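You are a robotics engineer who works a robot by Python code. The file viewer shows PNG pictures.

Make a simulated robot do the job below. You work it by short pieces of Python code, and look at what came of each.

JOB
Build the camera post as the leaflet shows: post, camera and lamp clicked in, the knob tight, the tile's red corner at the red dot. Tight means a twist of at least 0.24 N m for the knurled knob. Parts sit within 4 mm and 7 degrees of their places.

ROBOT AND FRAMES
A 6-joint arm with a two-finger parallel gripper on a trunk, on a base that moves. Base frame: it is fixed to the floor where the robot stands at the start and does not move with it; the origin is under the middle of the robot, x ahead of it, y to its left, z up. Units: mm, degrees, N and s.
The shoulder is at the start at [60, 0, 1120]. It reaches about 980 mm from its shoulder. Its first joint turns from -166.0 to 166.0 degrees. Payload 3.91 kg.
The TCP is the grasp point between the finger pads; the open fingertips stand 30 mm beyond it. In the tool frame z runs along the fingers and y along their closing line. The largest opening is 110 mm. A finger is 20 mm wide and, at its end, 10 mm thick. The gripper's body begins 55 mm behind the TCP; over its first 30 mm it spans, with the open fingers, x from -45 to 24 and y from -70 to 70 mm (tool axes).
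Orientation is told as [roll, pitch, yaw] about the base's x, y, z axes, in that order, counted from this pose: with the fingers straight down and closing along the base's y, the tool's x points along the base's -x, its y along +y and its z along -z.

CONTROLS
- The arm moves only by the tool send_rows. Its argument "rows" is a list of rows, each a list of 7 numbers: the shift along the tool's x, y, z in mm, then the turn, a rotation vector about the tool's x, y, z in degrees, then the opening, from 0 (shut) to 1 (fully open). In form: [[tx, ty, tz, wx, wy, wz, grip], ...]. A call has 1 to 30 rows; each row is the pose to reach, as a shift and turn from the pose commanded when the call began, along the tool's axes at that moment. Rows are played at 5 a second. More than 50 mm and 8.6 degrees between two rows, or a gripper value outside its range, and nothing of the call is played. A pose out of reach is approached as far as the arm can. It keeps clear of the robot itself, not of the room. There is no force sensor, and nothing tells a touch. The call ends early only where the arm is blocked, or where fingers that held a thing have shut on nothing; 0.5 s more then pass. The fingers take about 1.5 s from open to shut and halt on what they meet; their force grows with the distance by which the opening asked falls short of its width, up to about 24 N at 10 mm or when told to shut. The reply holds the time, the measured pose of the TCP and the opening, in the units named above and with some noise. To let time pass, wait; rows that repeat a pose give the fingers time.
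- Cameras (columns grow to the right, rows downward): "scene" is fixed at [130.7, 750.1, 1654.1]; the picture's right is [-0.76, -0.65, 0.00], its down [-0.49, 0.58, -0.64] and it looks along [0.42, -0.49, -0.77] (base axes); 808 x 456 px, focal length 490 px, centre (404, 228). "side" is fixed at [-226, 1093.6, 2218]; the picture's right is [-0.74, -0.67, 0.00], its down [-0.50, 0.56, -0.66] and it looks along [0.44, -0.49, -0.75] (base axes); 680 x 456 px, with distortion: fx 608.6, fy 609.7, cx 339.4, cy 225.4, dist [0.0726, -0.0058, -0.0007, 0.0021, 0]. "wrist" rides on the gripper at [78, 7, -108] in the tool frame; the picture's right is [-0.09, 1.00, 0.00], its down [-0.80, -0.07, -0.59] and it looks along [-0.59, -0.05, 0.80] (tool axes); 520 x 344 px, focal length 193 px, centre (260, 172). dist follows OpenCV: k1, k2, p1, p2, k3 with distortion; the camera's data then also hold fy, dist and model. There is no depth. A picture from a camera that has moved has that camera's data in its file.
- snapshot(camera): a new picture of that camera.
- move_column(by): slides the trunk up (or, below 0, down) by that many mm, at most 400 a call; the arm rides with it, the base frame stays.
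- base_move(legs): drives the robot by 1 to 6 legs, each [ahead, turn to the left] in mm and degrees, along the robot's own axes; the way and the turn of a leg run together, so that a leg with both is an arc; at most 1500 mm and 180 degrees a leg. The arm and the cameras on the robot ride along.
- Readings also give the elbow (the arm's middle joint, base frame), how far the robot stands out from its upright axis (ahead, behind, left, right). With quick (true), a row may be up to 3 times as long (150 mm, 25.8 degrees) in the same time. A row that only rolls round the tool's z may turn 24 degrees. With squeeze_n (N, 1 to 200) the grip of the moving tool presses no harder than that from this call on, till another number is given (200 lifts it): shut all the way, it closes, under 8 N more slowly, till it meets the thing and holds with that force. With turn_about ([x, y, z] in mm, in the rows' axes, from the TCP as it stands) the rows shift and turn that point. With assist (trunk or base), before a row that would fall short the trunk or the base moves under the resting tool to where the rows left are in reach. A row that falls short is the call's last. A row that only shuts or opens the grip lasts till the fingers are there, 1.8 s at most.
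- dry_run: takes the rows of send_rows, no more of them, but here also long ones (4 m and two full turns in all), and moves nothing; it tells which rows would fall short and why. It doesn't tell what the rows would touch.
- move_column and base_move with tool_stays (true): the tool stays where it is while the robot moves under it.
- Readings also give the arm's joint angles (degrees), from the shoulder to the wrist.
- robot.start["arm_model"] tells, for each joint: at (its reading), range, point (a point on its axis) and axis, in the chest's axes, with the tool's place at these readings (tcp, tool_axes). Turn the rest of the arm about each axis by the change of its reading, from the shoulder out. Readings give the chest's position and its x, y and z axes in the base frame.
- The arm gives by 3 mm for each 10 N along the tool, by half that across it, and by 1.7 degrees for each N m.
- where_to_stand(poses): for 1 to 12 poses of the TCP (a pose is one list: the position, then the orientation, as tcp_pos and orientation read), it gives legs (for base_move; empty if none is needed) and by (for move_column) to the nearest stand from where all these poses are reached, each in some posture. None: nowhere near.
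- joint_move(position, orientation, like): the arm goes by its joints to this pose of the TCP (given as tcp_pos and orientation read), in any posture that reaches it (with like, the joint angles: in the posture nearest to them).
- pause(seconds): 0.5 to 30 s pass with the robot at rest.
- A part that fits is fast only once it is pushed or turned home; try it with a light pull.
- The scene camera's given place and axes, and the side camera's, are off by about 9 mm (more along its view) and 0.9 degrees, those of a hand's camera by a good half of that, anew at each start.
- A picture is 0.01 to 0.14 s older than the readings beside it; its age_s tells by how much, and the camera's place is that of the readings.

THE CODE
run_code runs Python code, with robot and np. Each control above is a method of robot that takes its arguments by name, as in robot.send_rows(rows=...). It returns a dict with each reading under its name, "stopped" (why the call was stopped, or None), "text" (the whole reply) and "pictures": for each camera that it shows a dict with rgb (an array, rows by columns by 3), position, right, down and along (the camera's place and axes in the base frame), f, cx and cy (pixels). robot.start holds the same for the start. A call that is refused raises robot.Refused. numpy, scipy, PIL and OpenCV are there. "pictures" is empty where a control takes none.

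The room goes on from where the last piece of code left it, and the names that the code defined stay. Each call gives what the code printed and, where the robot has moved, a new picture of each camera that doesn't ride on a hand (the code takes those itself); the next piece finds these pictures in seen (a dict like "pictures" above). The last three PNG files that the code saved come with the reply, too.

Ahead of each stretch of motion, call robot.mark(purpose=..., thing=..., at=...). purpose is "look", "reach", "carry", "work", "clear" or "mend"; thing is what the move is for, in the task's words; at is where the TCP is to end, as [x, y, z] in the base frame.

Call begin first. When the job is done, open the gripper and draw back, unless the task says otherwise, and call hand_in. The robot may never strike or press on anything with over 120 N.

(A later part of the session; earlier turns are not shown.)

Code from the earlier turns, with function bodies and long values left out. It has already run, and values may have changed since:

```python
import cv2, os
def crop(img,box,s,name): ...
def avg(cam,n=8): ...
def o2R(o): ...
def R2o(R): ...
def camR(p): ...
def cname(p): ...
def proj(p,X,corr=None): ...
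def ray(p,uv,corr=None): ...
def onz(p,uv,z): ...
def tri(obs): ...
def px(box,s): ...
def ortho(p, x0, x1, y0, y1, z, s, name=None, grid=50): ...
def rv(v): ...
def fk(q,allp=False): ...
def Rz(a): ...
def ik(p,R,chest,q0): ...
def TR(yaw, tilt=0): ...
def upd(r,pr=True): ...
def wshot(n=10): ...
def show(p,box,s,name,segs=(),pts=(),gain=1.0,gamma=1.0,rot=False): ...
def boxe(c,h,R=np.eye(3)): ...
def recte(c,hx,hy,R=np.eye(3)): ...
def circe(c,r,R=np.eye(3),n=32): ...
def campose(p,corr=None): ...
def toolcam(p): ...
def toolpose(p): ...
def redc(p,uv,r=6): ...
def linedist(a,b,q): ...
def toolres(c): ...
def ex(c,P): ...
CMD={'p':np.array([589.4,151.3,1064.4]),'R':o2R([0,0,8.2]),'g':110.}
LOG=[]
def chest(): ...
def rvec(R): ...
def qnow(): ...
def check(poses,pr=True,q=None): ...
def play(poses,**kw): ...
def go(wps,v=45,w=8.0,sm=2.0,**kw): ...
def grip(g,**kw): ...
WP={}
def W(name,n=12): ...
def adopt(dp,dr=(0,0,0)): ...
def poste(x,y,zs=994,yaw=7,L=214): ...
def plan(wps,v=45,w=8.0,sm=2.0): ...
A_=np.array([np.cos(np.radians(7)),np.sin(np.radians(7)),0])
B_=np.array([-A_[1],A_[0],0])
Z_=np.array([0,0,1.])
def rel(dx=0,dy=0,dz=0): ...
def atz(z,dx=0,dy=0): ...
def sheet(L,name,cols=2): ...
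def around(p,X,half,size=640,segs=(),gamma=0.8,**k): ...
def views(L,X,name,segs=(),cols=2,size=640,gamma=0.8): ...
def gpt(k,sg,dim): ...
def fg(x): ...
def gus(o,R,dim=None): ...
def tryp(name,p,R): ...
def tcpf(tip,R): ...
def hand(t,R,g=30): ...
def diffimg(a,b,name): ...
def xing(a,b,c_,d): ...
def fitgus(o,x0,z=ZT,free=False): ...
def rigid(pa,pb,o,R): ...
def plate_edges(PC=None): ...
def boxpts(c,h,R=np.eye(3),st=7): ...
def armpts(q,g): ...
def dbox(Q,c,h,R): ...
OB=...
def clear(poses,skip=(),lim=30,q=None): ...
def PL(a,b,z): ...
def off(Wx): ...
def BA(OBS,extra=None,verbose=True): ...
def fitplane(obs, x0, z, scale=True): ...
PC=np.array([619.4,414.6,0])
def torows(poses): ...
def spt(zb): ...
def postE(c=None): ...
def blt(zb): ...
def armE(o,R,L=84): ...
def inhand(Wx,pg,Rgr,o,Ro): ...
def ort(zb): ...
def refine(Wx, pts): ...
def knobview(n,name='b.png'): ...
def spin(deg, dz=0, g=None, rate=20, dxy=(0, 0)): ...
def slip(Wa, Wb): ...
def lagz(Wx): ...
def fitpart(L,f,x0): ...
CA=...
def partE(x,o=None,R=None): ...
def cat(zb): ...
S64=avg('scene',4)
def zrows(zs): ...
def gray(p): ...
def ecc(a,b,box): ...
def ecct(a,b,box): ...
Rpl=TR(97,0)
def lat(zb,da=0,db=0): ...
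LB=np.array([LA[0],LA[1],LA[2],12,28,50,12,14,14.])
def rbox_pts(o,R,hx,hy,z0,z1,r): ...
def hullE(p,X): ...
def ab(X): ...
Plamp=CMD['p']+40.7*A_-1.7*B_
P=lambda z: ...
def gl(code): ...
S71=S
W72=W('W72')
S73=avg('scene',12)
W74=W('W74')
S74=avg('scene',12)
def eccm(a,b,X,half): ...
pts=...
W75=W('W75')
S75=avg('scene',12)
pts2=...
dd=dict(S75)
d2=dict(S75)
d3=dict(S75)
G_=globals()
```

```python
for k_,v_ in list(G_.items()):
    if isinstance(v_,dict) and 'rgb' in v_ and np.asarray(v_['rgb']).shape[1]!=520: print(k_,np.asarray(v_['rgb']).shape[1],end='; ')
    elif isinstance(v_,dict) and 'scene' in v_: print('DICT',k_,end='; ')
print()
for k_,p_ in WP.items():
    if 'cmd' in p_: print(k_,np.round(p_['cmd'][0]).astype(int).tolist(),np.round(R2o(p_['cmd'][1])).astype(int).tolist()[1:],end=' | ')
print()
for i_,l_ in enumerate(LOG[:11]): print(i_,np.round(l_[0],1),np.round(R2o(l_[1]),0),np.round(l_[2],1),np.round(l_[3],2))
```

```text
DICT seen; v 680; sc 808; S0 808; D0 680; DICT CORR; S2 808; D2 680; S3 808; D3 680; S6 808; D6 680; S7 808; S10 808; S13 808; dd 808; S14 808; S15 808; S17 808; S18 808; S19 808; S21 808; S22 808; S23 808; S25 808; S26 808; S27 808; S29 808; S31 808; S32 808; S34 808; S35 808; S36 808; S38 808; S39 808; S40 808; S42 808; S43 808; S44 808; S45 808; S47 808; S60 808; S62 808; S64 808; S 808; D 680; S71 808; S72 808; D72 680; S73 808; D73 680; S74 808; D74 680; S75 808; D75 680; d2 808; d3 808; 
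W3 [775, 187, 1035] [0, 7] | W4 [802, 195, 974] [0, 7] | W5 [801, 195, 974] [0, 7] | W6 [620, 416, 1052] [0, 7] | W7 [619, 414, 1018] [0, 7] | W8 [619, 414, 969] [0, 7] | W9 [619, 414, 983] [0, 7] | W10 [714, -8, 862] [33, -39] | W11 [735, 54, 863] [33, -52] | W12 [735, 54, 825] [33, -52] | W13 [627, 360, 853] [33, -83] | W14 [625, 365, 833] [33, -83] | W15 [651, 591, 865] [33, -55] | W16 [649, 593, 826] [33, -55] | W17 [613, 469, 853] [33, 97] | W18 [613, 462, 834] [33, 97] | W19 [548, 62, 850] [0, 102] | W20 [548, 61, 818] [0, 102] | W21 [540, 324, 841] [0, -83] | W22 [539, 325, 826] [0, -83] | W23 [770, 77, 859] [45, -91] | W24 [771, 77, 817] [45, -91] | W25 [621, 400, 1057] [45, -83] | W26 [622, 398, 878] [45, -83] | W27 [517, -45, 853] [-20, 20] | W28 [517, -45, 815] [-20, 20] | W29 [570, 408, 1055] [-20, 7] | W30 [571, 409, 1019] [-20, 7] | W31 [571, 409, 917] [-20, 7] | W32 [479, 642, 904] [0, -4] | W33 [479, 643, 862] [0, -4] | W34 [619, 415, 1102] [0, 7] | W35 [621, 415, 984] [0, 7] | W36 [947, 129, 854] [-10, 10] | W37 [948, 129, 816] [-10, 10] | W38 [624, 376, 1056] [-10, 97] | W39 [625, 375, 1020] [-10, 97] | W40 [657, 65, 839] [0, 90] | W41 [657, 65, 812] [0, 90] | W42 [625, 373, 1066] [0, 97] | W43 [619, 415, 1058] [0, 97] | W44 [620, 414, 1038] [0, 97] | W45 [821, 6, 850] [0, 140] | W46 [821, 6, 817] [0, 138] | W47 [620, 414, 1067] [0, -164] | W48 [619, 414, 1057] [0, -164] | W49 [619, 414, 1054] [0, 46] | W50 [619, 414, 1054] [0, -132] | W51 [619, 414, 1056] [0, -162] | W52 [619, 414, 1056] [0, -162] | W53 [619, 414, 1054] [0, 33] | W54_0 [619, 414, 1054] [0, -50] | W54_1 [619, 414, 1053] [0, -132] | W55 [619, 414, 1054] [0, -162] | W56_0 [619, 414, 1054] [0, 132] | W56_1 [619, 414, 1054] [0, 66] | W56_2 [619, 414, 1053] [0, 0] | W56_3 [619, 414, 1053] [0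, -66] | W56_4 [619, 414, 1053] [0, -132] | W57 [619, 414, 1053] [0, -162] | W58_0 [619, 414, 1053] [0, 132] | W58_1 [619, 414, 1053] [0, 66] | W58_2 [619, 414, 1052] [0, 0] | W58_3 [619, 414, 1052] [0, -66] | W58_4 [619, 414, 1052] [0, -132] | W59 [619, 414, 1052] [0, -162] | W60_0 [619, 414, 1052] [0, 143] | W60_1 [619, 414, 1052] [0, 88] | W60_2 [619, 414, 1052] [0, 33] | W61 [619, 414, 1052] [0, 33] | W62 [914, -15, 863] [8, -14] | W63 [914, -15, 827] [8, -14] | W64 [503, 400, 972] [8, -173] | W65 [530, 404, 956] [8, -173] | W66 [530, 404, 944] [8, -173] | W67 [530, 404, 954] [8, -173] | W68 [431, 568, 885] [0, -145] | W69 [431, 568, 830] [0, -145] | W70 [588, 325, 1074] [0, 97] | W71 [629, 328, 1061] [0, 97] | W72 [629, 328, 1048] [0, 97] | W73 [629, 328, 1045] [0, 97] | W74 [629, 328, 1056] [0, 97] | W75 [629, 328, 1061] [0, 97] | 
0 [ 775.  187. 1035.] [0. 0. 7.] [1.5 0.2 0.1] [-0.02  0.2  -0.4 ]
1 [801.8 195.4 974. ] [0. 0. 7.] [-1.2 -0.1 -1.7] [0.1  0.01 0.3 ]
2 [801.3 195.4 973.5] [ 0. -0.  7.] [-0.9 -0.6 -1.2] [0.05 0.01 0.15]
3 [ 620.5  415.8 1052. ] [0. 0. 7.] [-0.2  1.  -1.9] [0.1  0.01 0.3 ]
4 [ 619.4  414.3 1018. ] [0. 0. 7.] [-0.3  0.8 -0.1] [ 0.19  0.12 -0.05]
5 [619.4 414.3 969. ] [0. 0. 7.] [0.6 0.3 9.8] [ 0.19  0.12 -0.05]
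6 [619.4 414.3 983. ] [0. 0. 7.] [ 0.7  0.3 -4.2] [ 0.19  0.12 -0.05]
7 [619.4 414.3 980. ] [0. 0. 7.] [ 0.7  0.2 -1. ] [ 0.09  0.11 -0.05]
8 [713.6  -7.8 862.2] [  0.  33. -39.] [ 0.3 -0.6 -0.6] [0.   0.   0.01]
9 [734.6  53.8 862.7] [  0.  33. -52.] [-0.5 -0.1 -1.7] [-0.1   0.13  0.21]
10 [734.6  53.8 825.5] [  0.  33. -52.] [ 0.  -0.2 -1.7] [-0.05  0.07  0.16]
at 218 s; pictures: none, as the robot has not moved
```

```python
names=['S39','S40','S42','S44','S45','S47','S60','S62','S64','S71','S72','S73','S74','S75']
views([(G_[n_],56) for n_ in names[:12]],PL(-35,-35,950),'a.png',[],cols=4,size=450,gamma=0.8)
pts3={'knobtop':(PL(0,0,1038),(11,7)),'washer':(PL(-12,12,1009),(6,3)),'hubcorner':(PL(-18,18,986),(7,4)),'padbottom':(PL(-15,-74,984),(6,4)),'bluehub':(PL(0,20,892),(8,7)),'bluepad':(PL(-95,14,884),(7,3))}
for n_ in names:
    print(n_,[(nm,)+tuple((eccm(S64,G_[n_],X_,h_)[0].tolist(),eccm(S64,G_[n_],X_,h_)[1])) for nm,(X_,h_) in pts3.items()])
```

```text
S39 [('knobtop', [4.56, 5.29], 55.7), ('washer', [0.44, 1.92], 21.6), ('hubcorner', [0.01, -0.47], 8.0), ('padbottom', [-0.08, -1.1], 27.2), ('bluehub', [0.09, -0.14], 7.6), ('bluepad', [-0.07, 0.58], 5.6)]
S40 [('knobtop', [1.54, 0.47], 55.6), ('washer', [1.73, 1.43], 22.1), ('hubcorner', [-0.5, -0.44], 16.1), ('padbottom', [-0.12, 0.72], 30.6), ('bluehub', [0.14, -0.02], 7.1), ('bluepad', [-0.01, 0.44], 3.8)]
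S42 [('knobtop', [8.0, 0.23], 53.7), ('washer', [-1.48, 1.78], 21.2), ('hubcorner', [-0.32, -0.47], 7.9), ('padbottom', [-0.2, 0.32], 26.1), ('bluehub', [0.13, -0.03], 5.6), ('bluepad', [-0.03, 0.42], 3.9)]
S44 [('knobtop', [0.32, 8.0], 67.4), ('washer', [-1.6, 0.22], 17.9), ('hubcorner', [-0.29, -0.19], 9.1), ('padbottom', [-0.18, 0.39], 26.3), ('bluehub', [0.05, 0.01], 3.5), ('bluepad', [-0.03, -0.02], 2.8)]
S45 [('knobtop', [3.44, 7.53], 53.4), ('washer', [-1.36, -0.12], 9.8), ('hubcorner', [-0.39, -0.16], 15.8), ('padbottom', [0.11, 0.84], 29.2), ('bluehub', [0.04, 0.03], 5.3), ('bluepad', [-0.06, -0.04], 3.1)]
S47 [('knobtop', [-5.95, -0.08], 58.4), ('washer', [-0.04, -0.26], 5.5), ('hubcorner', [-0.26, -0.16], 10.1), ('padbottom', [-0.18, 0.45], 26.3), ('bluehub', [0.04, 0.02], 3.2), ('bluepad', [-0.02, -0.01], 3.1)]
S60 [('knobtop', [0.31, -0.12], 57.8), ('washer', [-0.46, 0.46], 12.0), ('hubcorner', [-0.2, 0.05], 9.6), ('padbottom', [-0.12, 0.23], 26.1), ('bluehub', [0.05, 0.03], 2.9), ('bluepad', [-0.08, 0.02], 2.9)]
S62 [('knobtop', [-0.01, -0.03], 4.7), ('washer', [-1.26, 0.1], 8.5), ('hubcorner', [-0.31, 0.06], 15.3), ('padbottom', [-0.0, 0.23], 25.1), ('bluehub', [0.03, 0.02], 5.4), ('bluepad', [-0.11, -0.02], 3.0)]
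S64 [('knobtop', [-0.0, 0.0], 0.0), ('washer', [0.0, 0.0], 0.0), ('hubcorner', [0.0, -0.0], 0.0), ('padbottom', [-0.0, 0.0], 0.0), ('bluehub', [-0.0, -0.0], 0.0), ('bluepad', [-0.0, 0.0], 0.0)]
S71 [('knobtop', [0.06, 0.02], 4.6), ('washer', [0.08, -0.04], 4.5), ('hubcorner', [-0.02, -0.01], 6.7), ('padbottom', [-0.08, 0.22], 26.4), ('bluehub', [0.26, 0.02], 8.0), ('bluepad', [0.34, -0.22], 4.4)]
S72 [('knobtop', [0.08, -0.03], 5.0), ('washer', [-0.15, -0.11], 6.9), ('hubcorner', [-0.07, -0.03], 6.9), ('padbottom', [-0.13, 0.39], 26.0), ('bluehub', [0.22, 0.03], 8.3), ('bluepad', [0.33, -0.21], 4.4)]
S73 [('knobtop', [0.11, -0.0], 5.5), ('washer', [0.08, -0.11], 5.4), ('hubcorner', [-0.12, 0.02], 6.7), ('padbottom', [0.0, 0.61], 27.2), ('bluehub', [0.25, 0.12], 8.4), ('bluepad', [0.32, -0.1], 4.1)]
S74 [('knobtop', [0.62, -0.02], 12.2), ('washer', [0.57, -0.09], 4.5), ('hubcorner', [0.54, -0.11], 6.0), ('padbottom', [0.56, -0.58], 26.5), ('bluehub', [0.39, -0.1], 8.3), ('bluepad', [0.49, 0.51], 4.1)]
S75 [('knobtop', [0.38, -1.18], 16.4), ('washer', [0.34, -1.14], 7.4), ('hubcorner', [0.41, -1.27], 6.7), ('padbottom', [0.46, -1.78], 26.0), ('bluehub', [0.2, -0.84], 7.2), ('bluepad', [0.43, -0.1], 3.4)]
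at 218 s; pictures: a.png
```

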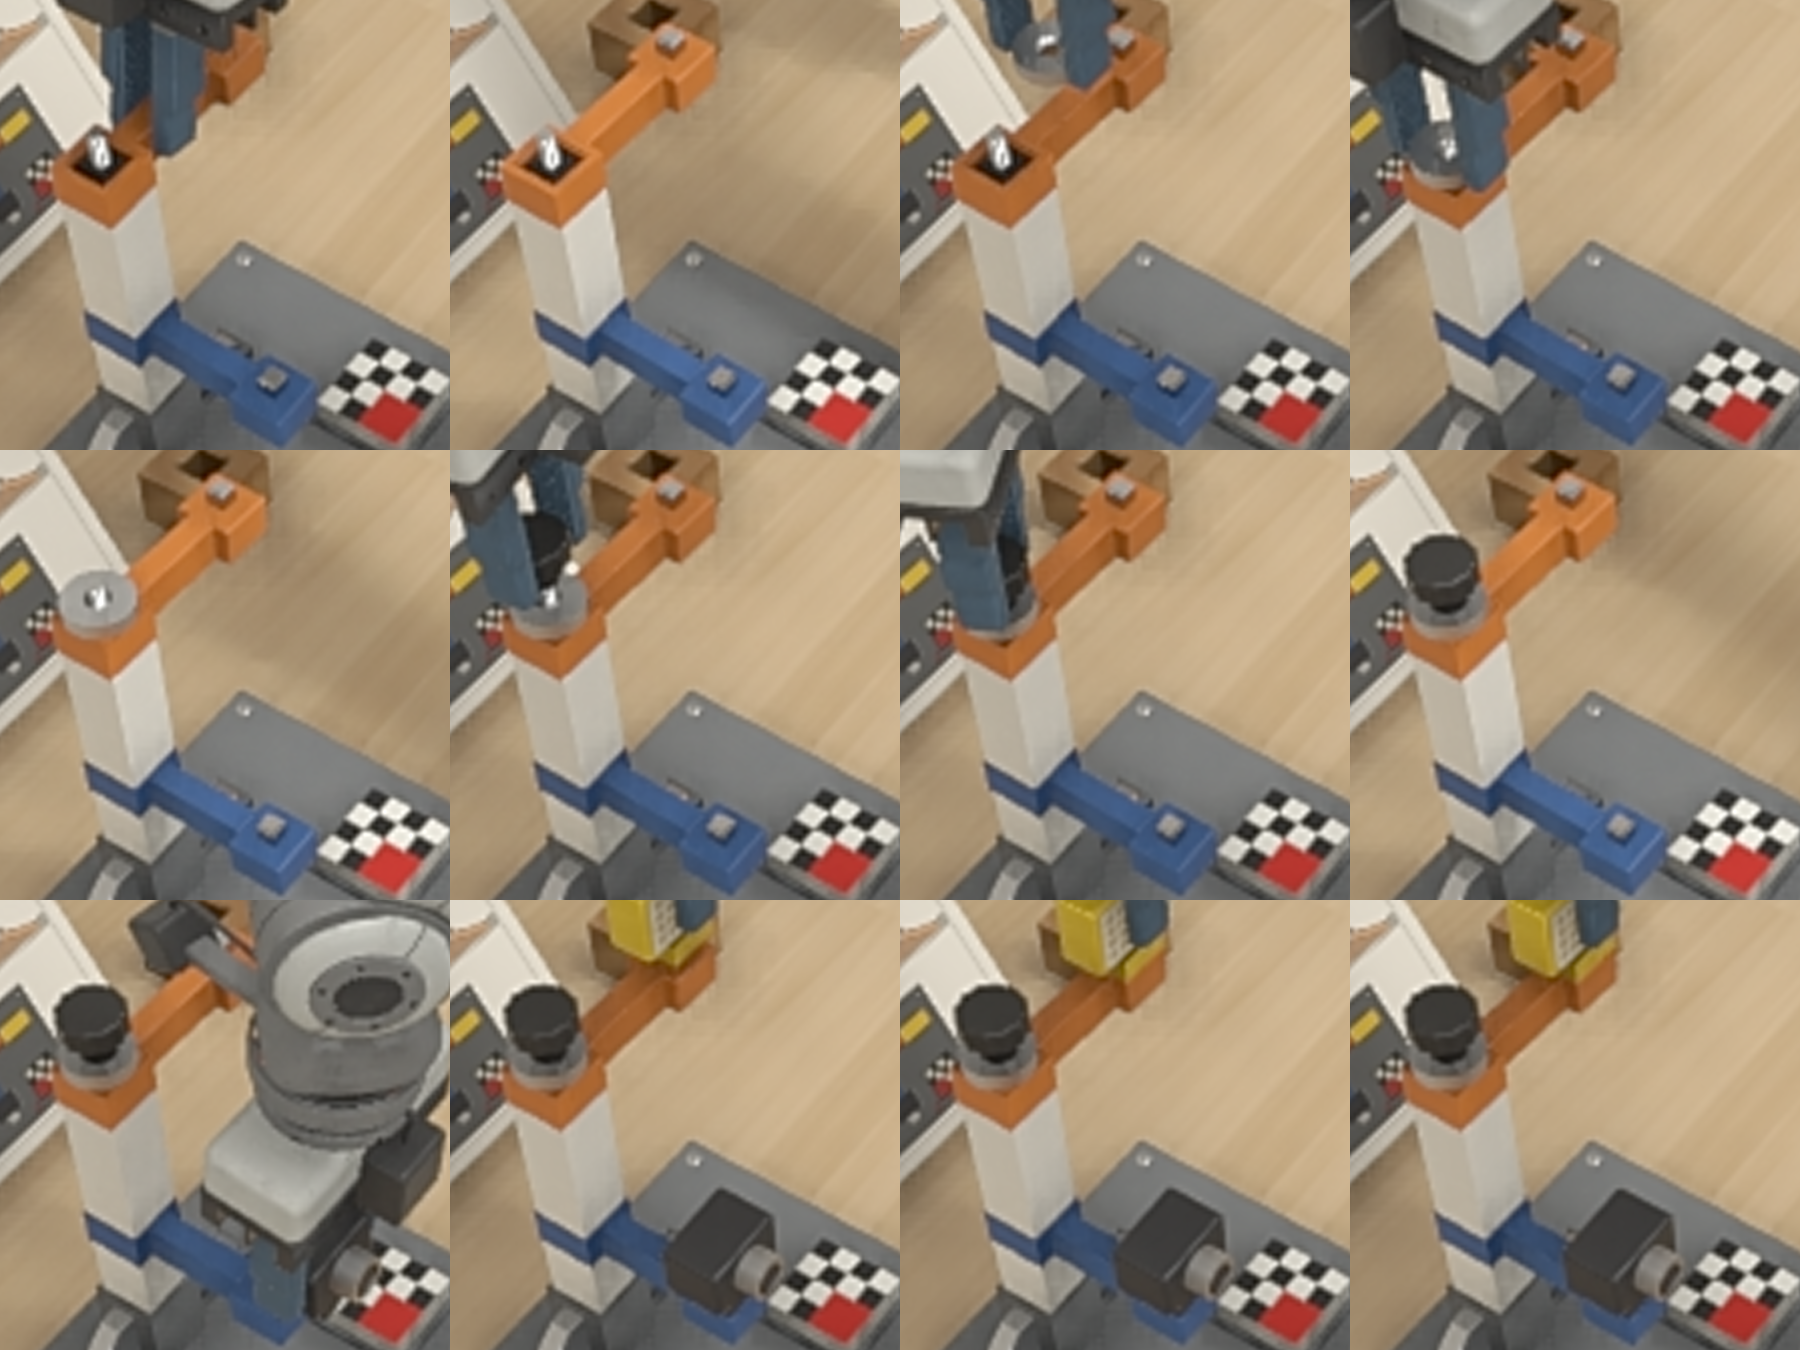

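```python
PK=np.array([619.0,414.2,1053.5])
OB.pop('orpeg',None); OB.pop('bluepeg',None)
OB['lampmount']=(PL(-1,-86.5,1028),np.array([13,28,26]),Rz(7))
sv=dict(CMD); CMD['p']=P(1054); CMD['g']=54
ps=plan([(PK,None,None,25)],sm=1.5); assert check(ps); clear(ps); CMD.update(sv)
robot.mark(purpose='mend',thing='post',at=[float(v) for v in PK])
r=play(zrows([1058.5,1056,1054])+[(P(1054),Rpl,54)])
S76=avg('scene',12)
print('76',[(nm,eccm(S71,S76,X_,h_)[0].tolist()) for nm,(X_,h_) in pts3.items()])
r=play(ps)
S77=avg('scene',12); D77=avg('side',12); W77=W('W77')
print('77',[(nm,eccm(S71,S77,X_,h_)[0].tolist()) for nm,(X_,h_) in pts3.items()])
views([(S76,70),(S77,70),(D77,52)],PL(-30,-30,960),'a.png',[],cols=3,size=620,gamma=0.8)
show(W77,(150,0,400,190),5,'b.png',[],gamma=0.8);
```

```text
rows 5 ok True err 0.0 min [-25.  11. 106.   0.  58. -73.] max [-16.  15. 111.   0.  59. -64.] end [-25.  15. 106.   0.  59. -64.]
clear {('fingers', 'orange'): (20.0, 0), ('fingers', 'lampmount'): (13.2, 0), ('fingers', 'post'): (19.6, 4), ('fingers', 'knob'): (10.5, 3), ('fingers', 'stud'): (21.9, 3)}
t 219.1 tcp [629.3, 329.0, 1054.2] ori [0.0, 0.0, 97.1] open 54.1 q [-14.5, 10.6, 0.0, 112.1, -0.1, 57.4, -74.4] stopped None
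   meas-cmd [0.62 0.61 0.2 ] [0.  0.  0.1] trunk [-465.0, 145.0]
76 [('knobtop', [1.44, -0.68]), ('washer', [1.11, -0.43]), ('hubcorner', [1.04, -0.43]), ('padbottom', [0.95, 0.13]), ('bluehub', [0.29, -0.21]), ('bluepad', [0.29, 0.45])]
t 220.5 tcp [616.6, 413.6, 1054.4] ori [0.0, 0.1, 97.1] open 54.1 q [-24.7, 14.6, 0.0, 106.6, -0.2, 58.9, -64.1] stopped None
   meas-cmd [-2.4 -0.6  0.9] [-0.1  -0.01  0.1 ] trunk [-465.0, 145.0]
   cam-derived - cmd [-1.37 -0.11 -0.26] [-0.19 -0.03  0.06]
77 [('knobtop', [1.71, -0.57]), ('washer', [1.47, -0.43]), ('hubcorner', [1.04, -0.42]), ('padbottom', [0.89, 0.18]), ('bluehub', [0.31, -0.2]), ('bluepad', [0.29, 0.46])]
at 220 s; pictures: scene, side, a.png, b.png
```

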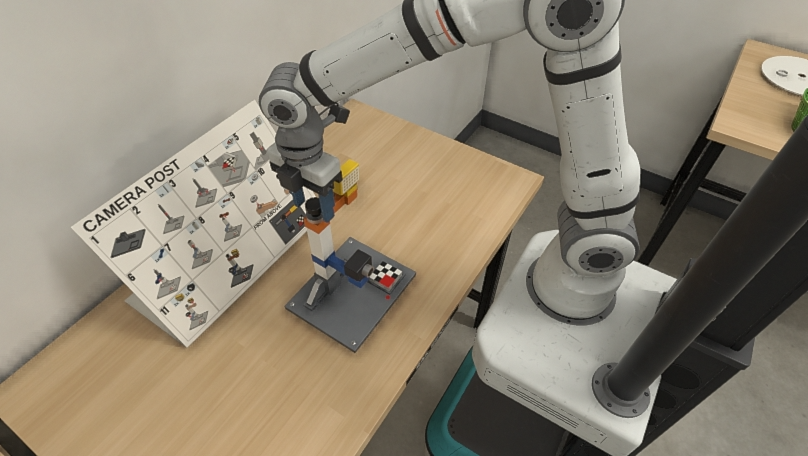

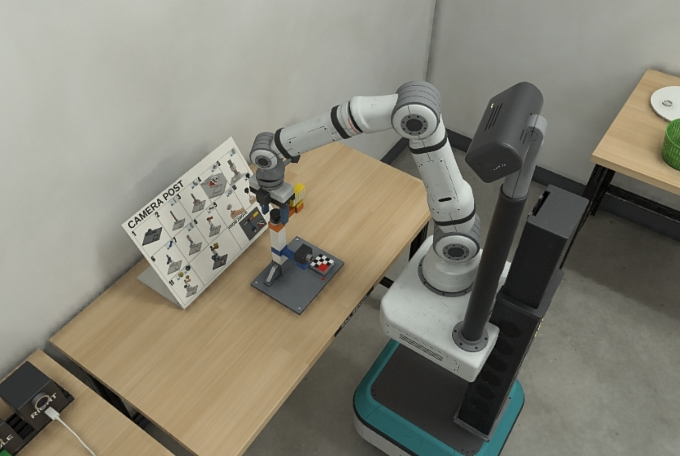

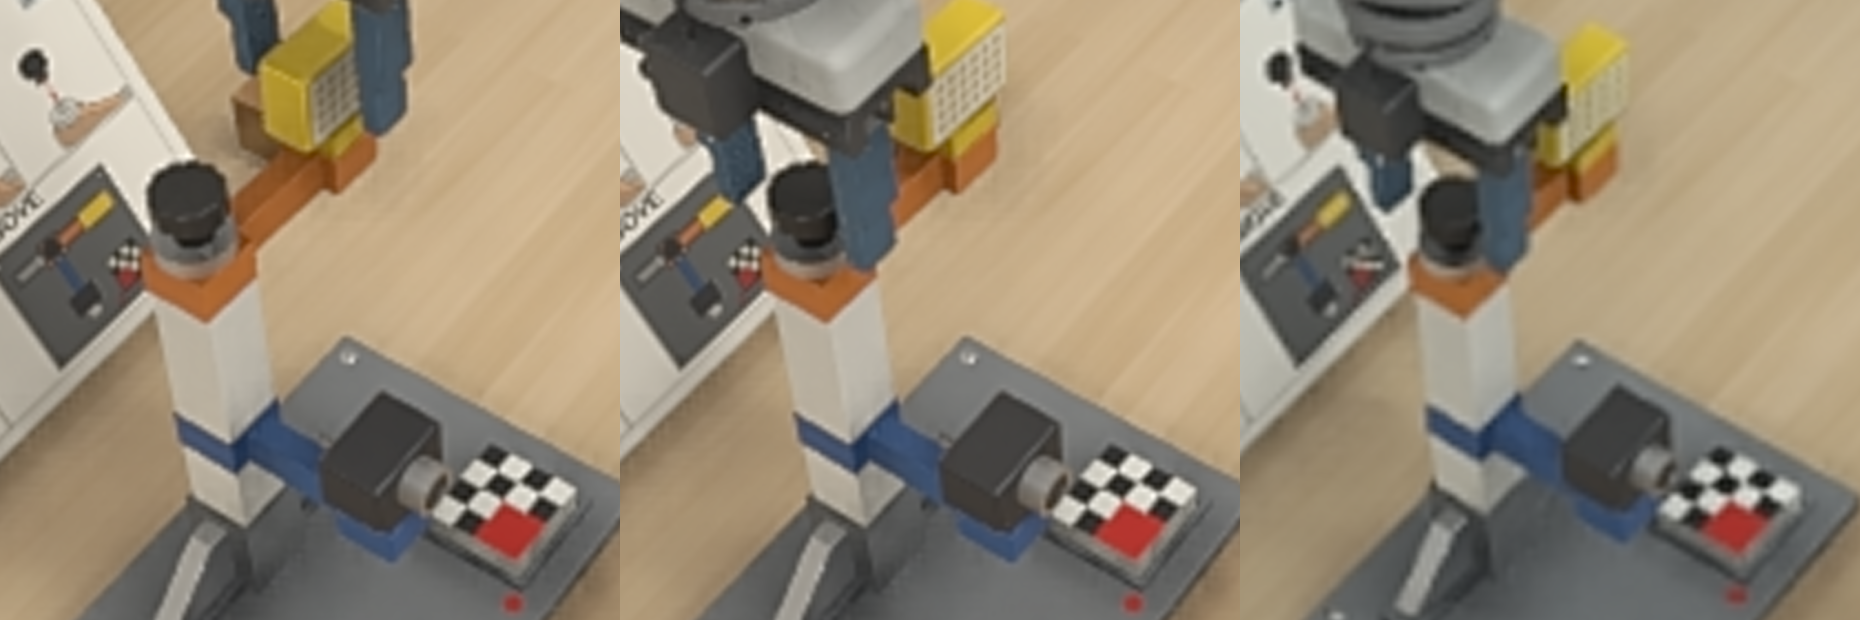

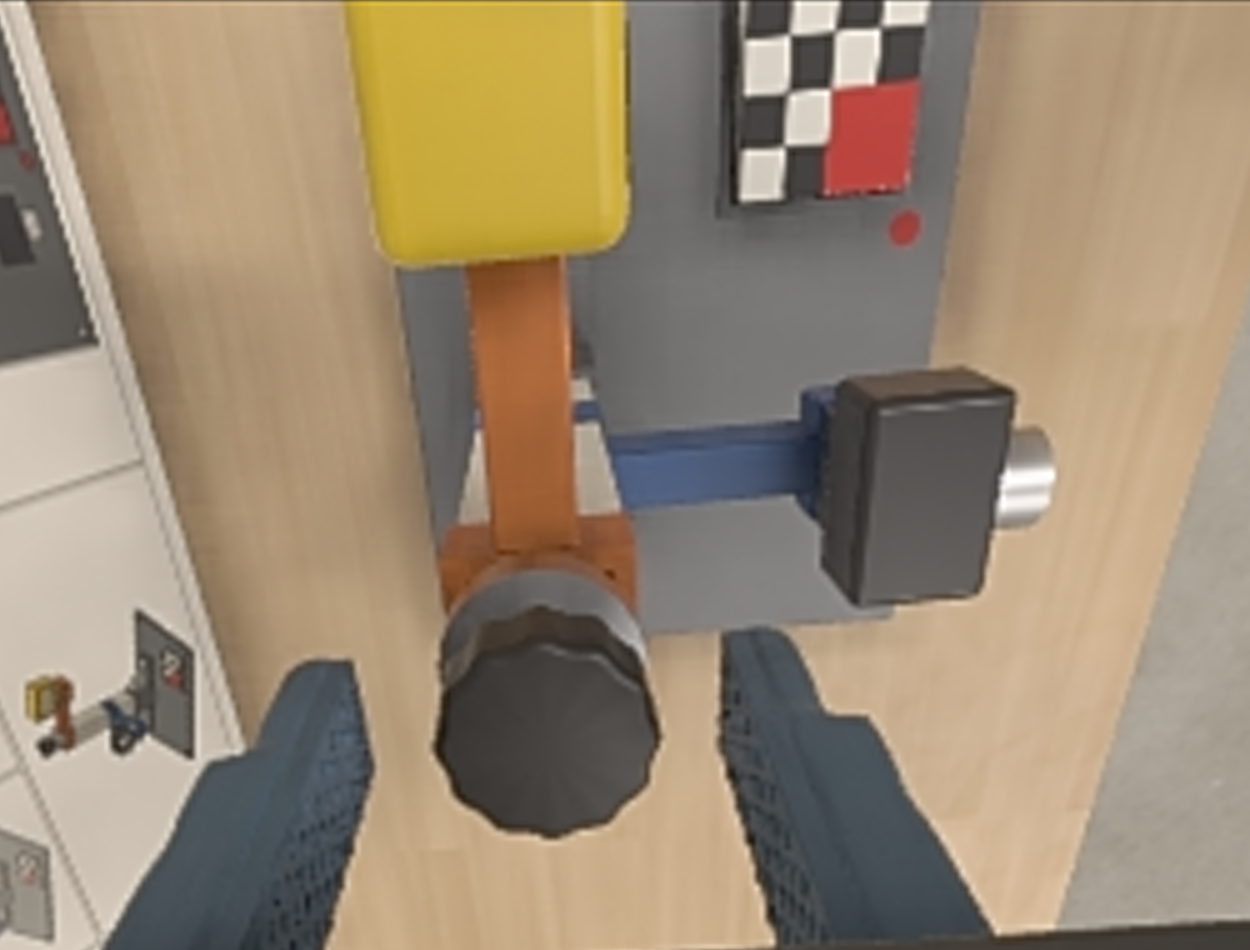

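```python
PK2=PK+1.6*B_+0.8*A_
robot.mark(purpose='mend',thing='post',at=[float(PK2[0]),float(PK2[1]),1052.0])
K=lambda z:np.r_[PK2[:2],z]
r=play([(PK,Rpl,0),(K(1053.5),Rpl,0)]+[(K(z),Rpl,0) for z in (1051,1048.5,1046,1043.5)])
S78=avg('scene',12); W78=W('W78')
print('78',[(nm,eccm(S71,S78,X_,h_)[0].tolist()) for nm,(X_,h_) in list(pts3.items())+[('camera',pts['camera'])]])
views([(S77,70),(S78,70)],PL(-30,-30,960),'a.png',[],cols=2,size=700,gamma=0.8)
show(W78,(150,0,400,190),5,'b.png',[],gamma=0.8);
```

```text
t 222.3 tcp [617.7, 416.1, 1051.8] ori [-0.1, 0.0, 97.0] open 30.5 q [-24.9, 15.1, 0.0, 106.3, -0.1, 58.6, -64.0] stopped None
   meas-cmd [-1.9   0.21  8.3 ] [ 0.01 -0.1   0.  ] trunk [-465.0, 145.0]
   cam-derived - cmd [-1.25 -0.59  8.56] [-0.03 -0.03  0.05]
78 [('knobtop', [-6.48, 0.28]), ('washer', [0.09, -0.1]), ('hubcorner', [-0.01, -0.02]), ('padbottom', [-0.07, -0.08]), ('bluehub', [-0.05, -0.02]), ('bluepad', [-0.06, -0.13]), ('camera', [0.07, -0.13])]
at 222 s; pictures: scene, side, a.png, b.png
```

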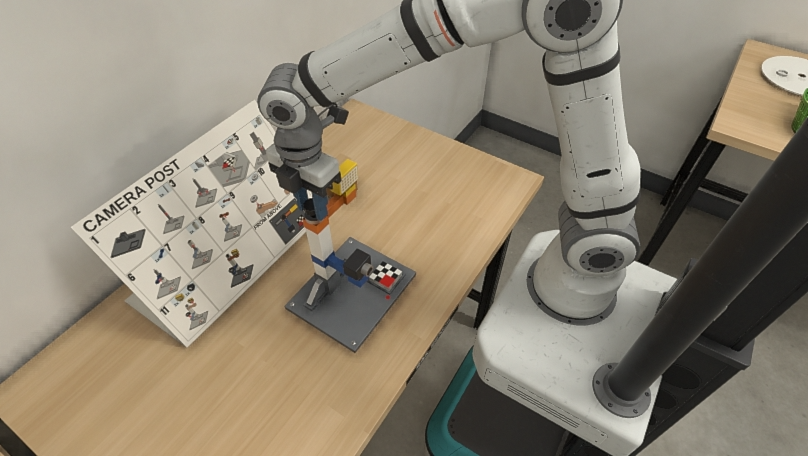

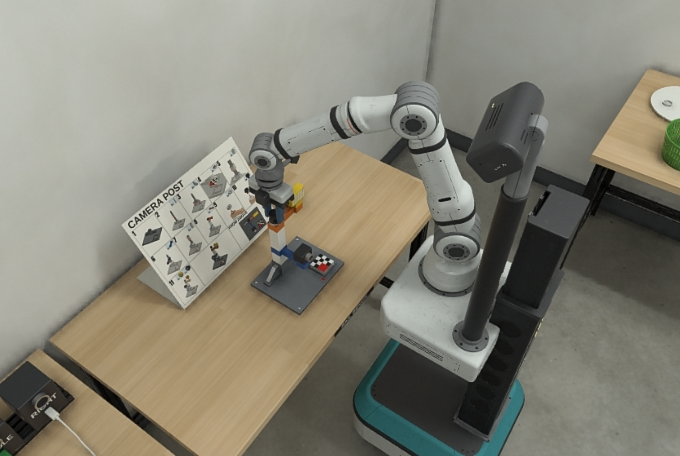

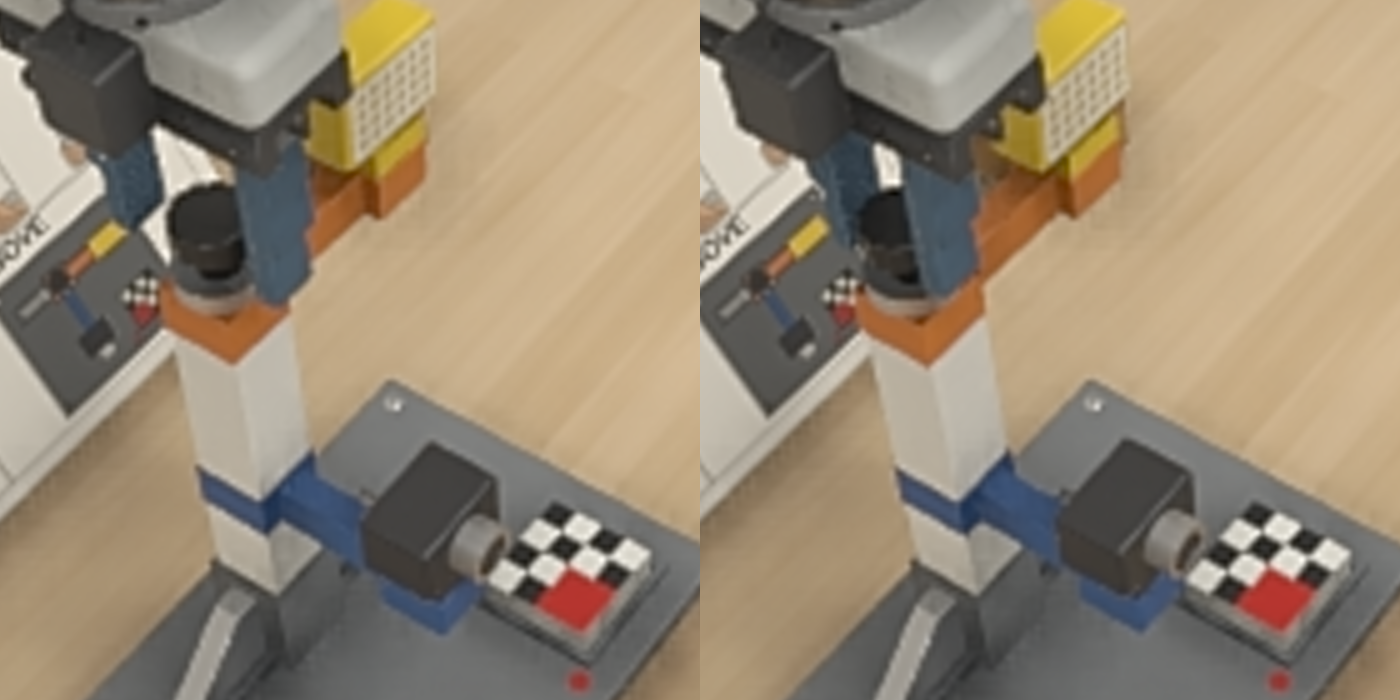

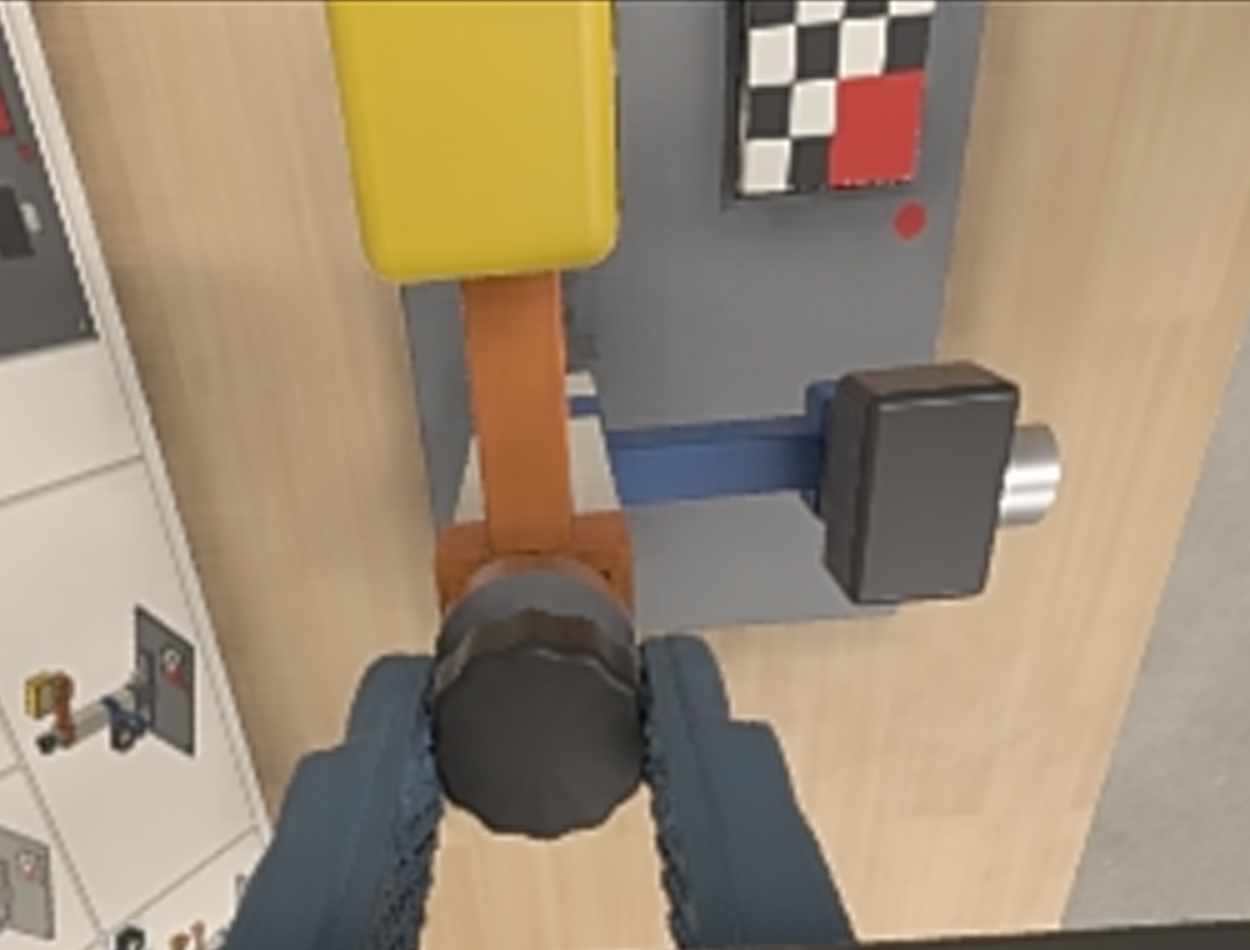

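```python
robot.mark(purpose='work',thing='post',at=[float(PK2[0]),float(PK2[1]),1054.8])
r=play([(K(z),Rpl,0) for z in (1047.5,1051.5,1053.4,1054.8)])
S79=avg('scene',12); W79=W('W79')
trk=list(pts3.items())[1:]+[('camera',pts['camera']),('lamp',(PL(-12,-100,1040),(7,9)))]
print('78->79',[(nm,eccm(S78,S79,X_,h_)[0].tolist()) for nm,(X_,h_) in trk])
print('wrist: tile',ecct(W78,W79,(294,4,340,50)),'knob',ecct(W78,W79,(240,150,278,172)),'lamp',ecct(W78,W79,(215,30,280,62)))
```

```text
t 223.3 tcp [618.0, 416.3, 1051.8] ori [-0.1, 0.0, 97.0] open 30.5 q [-24.9, 14.8, 0.0, 106.5, -0.2, 58.7, -63.9] stopped None
   meas-cmd [-1.6   0.41 -3.  ] [ 0.01 -0.1   0.  ] trunk [-465.0, 145.0]
   cam-derived - cmd [-1.   -0.46 -2.69] [-0.07  0.    0.04]
78->79 [('washer', [-0.13, -0.01]), ('hubcorner', [-0.08, 0.01]), ('padbottom', [-0.2, -0.0]), ('bluehub', [-0.09, -0.02]), ('bluepad', [0.05, -0.02]), ('camera', [-0.03, -0.07]), ('lamp', [-0.08, -0.03])]
wrist: tile (0.9906, array([0.21, 0.02])) knob (0.9996, array([0.02, 0.  ])) lamp (0.9955, array([-0.02, -0.21]))
at 223 s; pictures: scene, side
```

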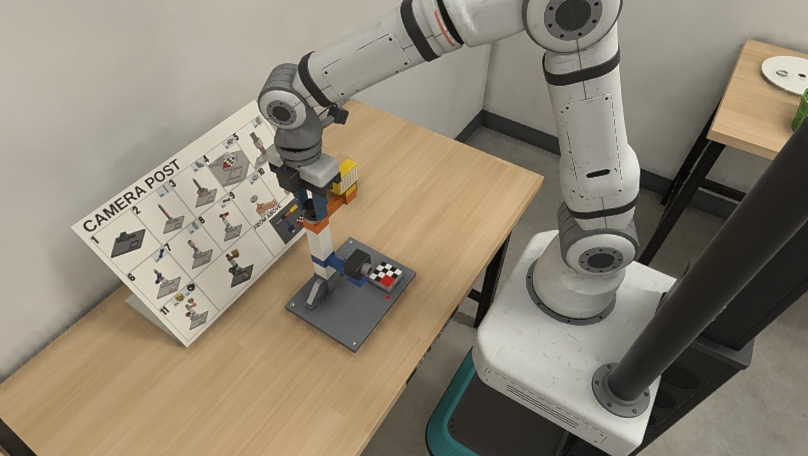

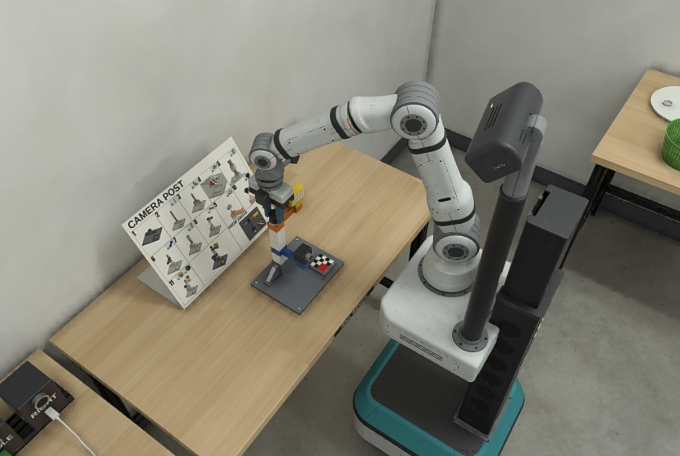

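```python
PK3=PK2-0.9*A_
K=lambda z:np.r_[PK3[:2],z]
robot.mark(purpose='work',thing='knob',at=[float(PK3[0]),float(PK3[1]),1051.3])
r=play([(K(1052),Rpl,0),(K(1051.3),TR(96.3,0),0),(K(1051.3),TR(95.5,0),0)])
S80=avg('scene',12); W80=W('W80')
print('79->80',[(nm,eccm(S79,S80,X_,h_)[0].tolist()) for nm,(X_,h_) in trk])
print('wrist: tile',ecct(W79,W80,(294,4,340,50)),'leaf',ecct(W79,W80,(20,60,150,180)),'knob',ecct(W79,W80,(240,150,278,172)),'lamp',ecct(W79,W80,(215,30,280,62)))
sheet([show(Wx,(220,100,296,176),8,None,[],gamma=0.6) for Wx in (W79,W80)],'a.png',2)
views([(G_[n_],16) for n_ in ('S62','S71','S73','S76')],PL(0,0,1030),'b.png',[],cols=4,size=450,gamma=0.55);
```

```text
t 224.2 tcp [617.6, 416.0, 1051.8] ori [-0.2, 0.0, 96.1] open 29.9 q [-24.9, 14.8, 0.0, 106.6, -0.2, 58.5, -63.0] stopped None
   meas-cmd [-1.11  0.22  0.5 ] [ 0.02 -0.2   0.6 ] trunk [-465.0, 145.0]
   cam-derived - cmd [ 0.16 -0.43  0.39] [-0.08 -0.25  0.65]
79->80 [('washer', [0.11, 0.12]), ('hubcorner', [0.13, 0.09]), ('padbottom', [0.24, 0.08]), ('bluehub', [0.05, 0.02]), ('bluepad', [0.01, 0.03]), ('camera', [0.09, 0.07]), ('lamp', [0.17, 0.08])]
wrist: tile (0.9724, array([-0.75, -0.79])) leaf (0.9081, array([1.9 , 2.53])) knob (0.9968, array([0.07, 0.18])) lamp (0.9798, array([-1.85,  0.63]))
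at 224 s; pictures: scene, side, a.png, b.png
```

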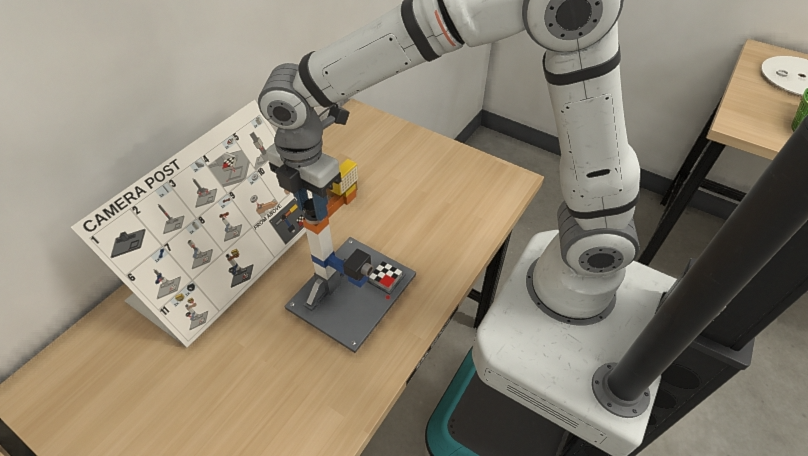

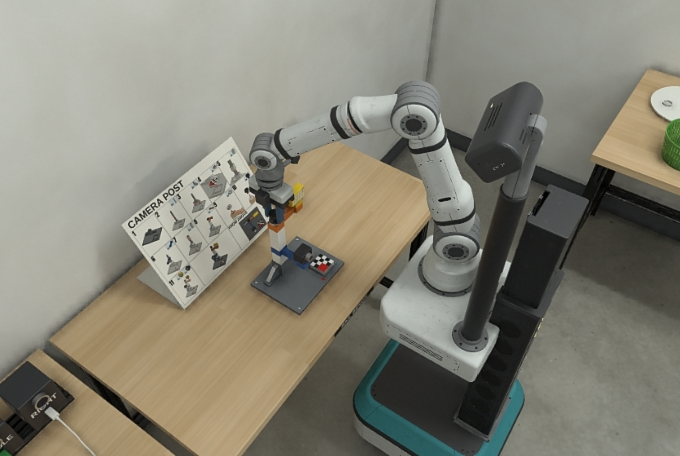

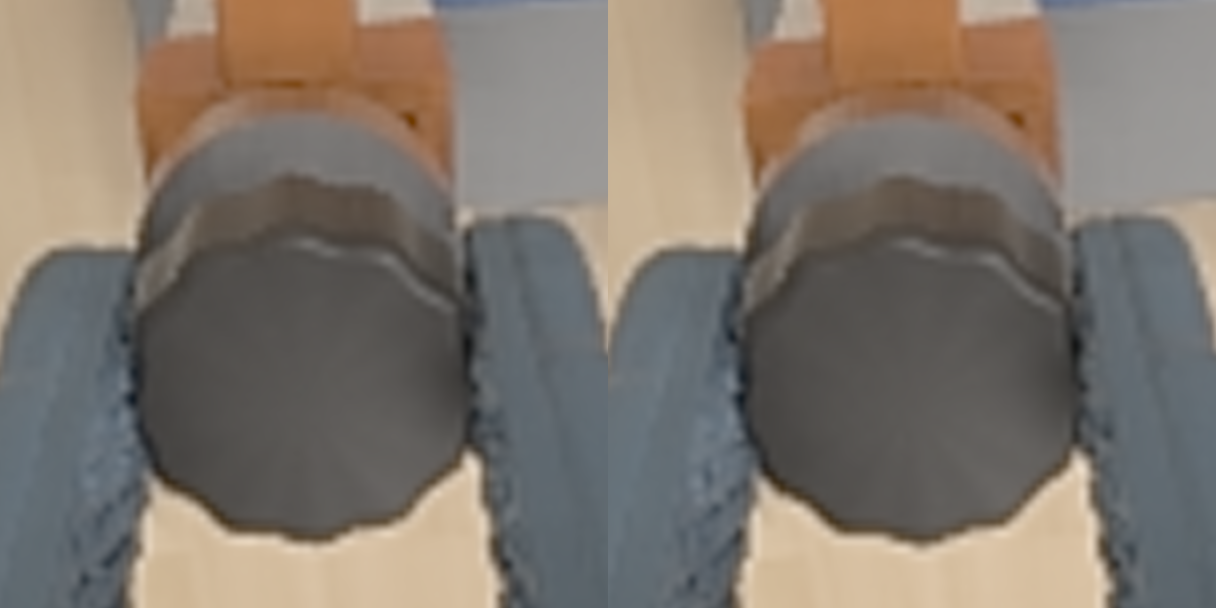

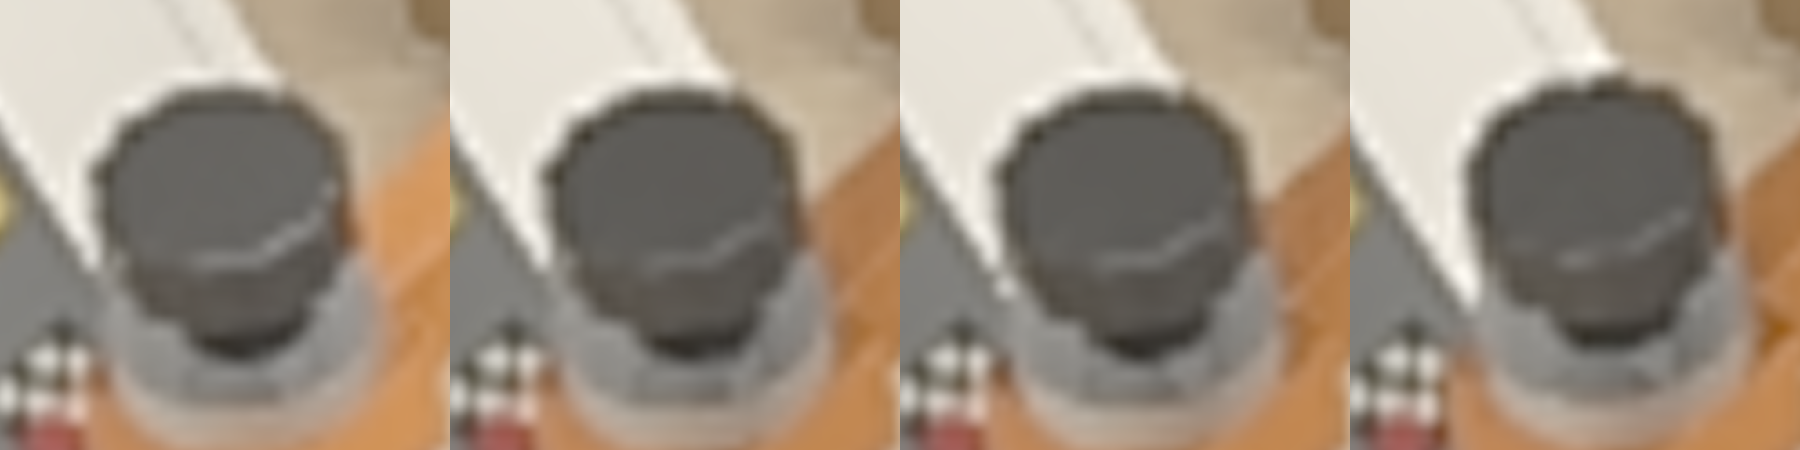

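```python
from scipy.ndimage import map_coordinates
def lobes(p,z=1037.5):
    # outline of the knob's far rim in the tool-fixed picture, unprojected with W79's pose
    g_=gray(p); c_=onz(W79,np.array([220+303/8,100+386/8]),z)
    th=np.radians(np.arange(97-50,97+50.1,1.0)); rr=np.arange(12,19,0.05); out=[]
    for t in th:
        uv=np.array([proj(W79,c_+q*np.array([np.cos(t),np.sin(t),0])) for q in rr[[0,-1]]])
        u=np.linspace(uv[0,0],uv[1,0],len(rr)); v=np.linspace(uv[0,1],uv[1,1],len(rr))
        pr=map_coordinates(g_,[v-.5,u-.5],order=1); out.append(rr[np.argmax(pr>100)])
    out=np.array(out); best=None
    for N in (12,):
        M=np.c_[np.ones_like(th),np.cos(th),np.sin(th),np.cos(N*th),np.sin(N*th)]
        s,*_=np.linalg.lstsq(M,out,rcond=None)
        return round(np.degrees(np.arctan2(s[4],s[3]))/N,2),round(np.hypot(s[3],s[4]),2),round(np.std(out-M@s),2)
for Wx in (W77,W78,W79,W80,WP['W60_2'],WP['W61']): print(Wx['id'],lobes(Wx),'hand yaw',np.round(R2o(toolpose(Wx)[1])[2],2))
def euc(a,b,box):
    x0,y0,x1,y1=box
    T=gray(a)[y0:y1,x0:x1]; M=np.array([[1,0,x0],[0,1,y0]],np.float32)
    cc,M=cv2.findTransformECC(T,gray(b),M,cv2.MOTION_EUCLIDEAN,(3,300,1e-7),None,1); return round(cc,4),round(float(np.degrees(np.arctan2(M[1,0],M[0,0]))),2)
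print(euc(W79,W80,(241,119,276,171)),euc(W78,W79,(241,119,276,171)))
```

```text
W77 (np.float64(10.37), np.float64(0.38), np.float64(0.13)) hand yaw 97.06
W78 (np.float64(6.51), np.float64(0.38), np.float64(0.14)) hand yaw 97.05
W79 (np.float64(6.57), np.float64(0.38), np.float64(0.14)) hand yaw 97.04
W80 (np.float64(6.96), np.float64(0.36), np.float64(0.14)) hand yaw 96.15
W60_2 (np.float64(9.85), np.float64(0.18), np.float64(2.28)) hand yaw 33.85
W61 (np.float64(9.16), np.float64(0.29), np.float64(2.25)) hand yaw 32.77
(0.9958, -0.34) (0.9995, 0.05)
at 224 s; pictures: none, as the robot has not moved
```

```python
r=play([(K(1051.3),TR(94.3,0),0)])
S81=avg('scene',12); W81=W('W81')
print('78->81',[(nm,eccm(S78,S81,X_,h_)[0].tolist()) for nm,(X_,h_) in trk])
print(lobes(W81),euc(W80,W81,(241,119,276,171)),'hand yaw',np.round(R2o(toolpose(W81)[1])[2],2))
```

```text
t 224.6 tcp [617.7, 416.1, 1051.8] ori [-0.2, 0.1, 95.2] open 29.9 q [-24.9, 14.8, 0.0, 106.5, -0.2, 58.6, -62.1] stopped None
   meas-cmd [-1.01  0.32  0.5 ] [-0.08 -0.21  0.9 ] trunk [-465.0, 145.0]
   cam-derived - cmd [ 0.41 -0.16 -0.21] [-0.15 -0.23  0.77]
78->81 [('washer', [-0.11, 0.15]), ('hubcorner', [-0.1, 0.08]), ('padbottom', [-0.02, 0.07]), ('bluehub', [-0.05, -0.0]), ('bluepad', [0.02, -0.0]), ('camera', [0.04, -0.01]), ('lamp', [0.02, 0.04])]
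(np.float64(7.59), np.float64(0.34), np.float64(0.15)) (0.9978, -0.73) hand yaw 95.07
at 225 s; pictures: scene, side
```

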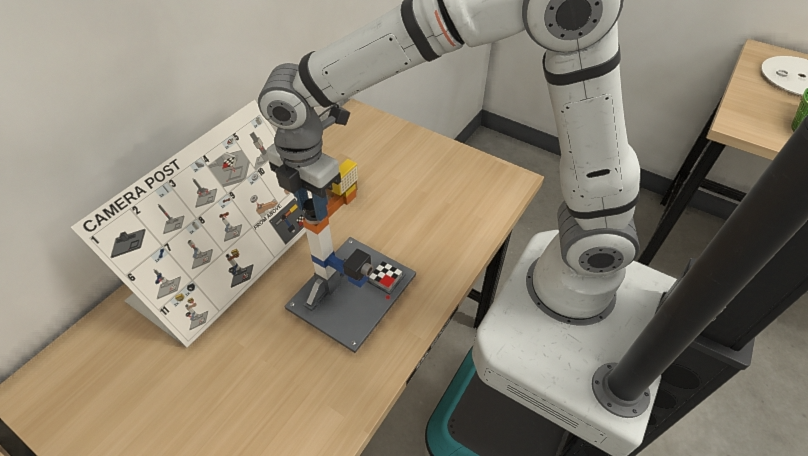

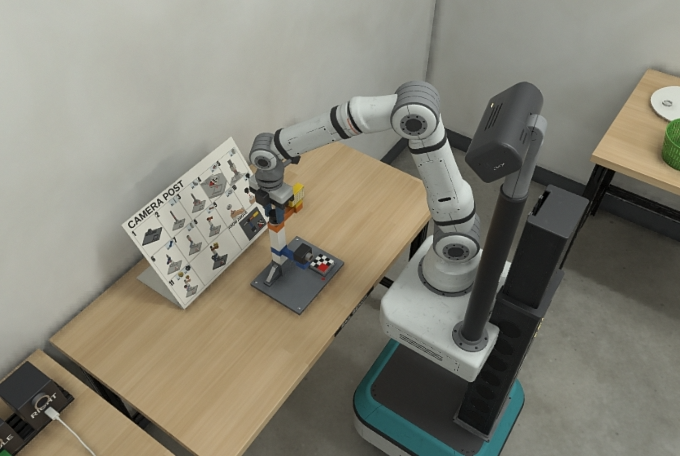

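```python
PE=PL(-110,-130,1150)
robot.mark(purpose='clear',thing='knob',at=[float(v) for v in PE])
r=grip(56)
S82=avg('scene',12); W82=W('W82')
print('71->82',[(nm,eccm(S71,S82,X_,h_)[0].tolist()) for nm,(X_,h_) in trk[:-1]])
print('78->82',[(nm,eccm(S78,S82,X_,h_)[0].tolist()) for nm,(X_,h_) in trk])
segs=[partE(CA,PL(-86,0,902.7),Rz(187))+partE(LB,PL(0,-86,1003.5),Rz(187)),armE(PC+880.7*Z_,Rz(7),86)+armE(PC+981.5*Z_,Rz(97),86)]
show(W82,(150,0,400,190),5,'b.png',segs,gamma=0.8)
wps=[(CMD['p']+48*Z_,None,None,25),(PE,None,70,40)]
ps=plan(wps); check(ps); clear(ps); print(np.round([p[0] for p in ps]))
```

```text
t 225.6 tcp [617.8, 416.2, 1051.6] ori [-0.2, 0.1, 94.2] open 56.3 q [-24.9, 14.8, 0.0, 106.5, -0.2, 58.6, -61.0] stopped None
   meas-cmd [-0.91  0.42  0.3 ] [-0.08 -0.21 -0.1 ] trunk [-465.0, 145.0]
   cam-derived - cmd [0.12 0.61 0.85] [-0.11 -0.09 -0.24]
71->82 [('washer', [0.08, -0.07]), ('hubcorner', [-0.0, 0.02]), ('padbottom', [-0.09, -0.02]), ('bluehub', [-0.12, -0.03]), ('bluepad', [-0.03, -0.14]), ('camera', [0.14, -0.17])]
78->82 [('washer', [0.04, 0.06]), ('hubcorner', [0.01, 0.04]), ('padbottom', [-0.03, 0.07]), ('bluehub', [-0.07, -0.01]), ('bluepad', [0.03, -0.01]), ('camera', [0.08, -0.05]), ('lamp', [0.01, 0.02])]
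rows 9 ok True err 0.0 min [-25. -10. 104.   0.  59. -74.] max [-12.  15. 119.   0.  71. -61.] end [-12. -10. 119.   0.  71. -74.]
clear {('fingers', 'post'): (20.7, 0), ('fingers', 'stud'): (22.4, 0), ('fingers', 'orange'): (21.1, 0), ('fingers', 'knob'): (10.5, 0)}
[[ 619.  416. 1057.]
 [ 619.  416. 1073.]
 [ 614.  409. 1093.]
 [ 602.  389. 1108.]
 [ 583.  360. 1119.]
 [ 563.  330. 1130.]
 [ 544.  300. 1140.]
 [ 531.  280. 1147.]
 [ 526.  272. 1150.]]
at 226 s; pictures: scene, side, b.png
```

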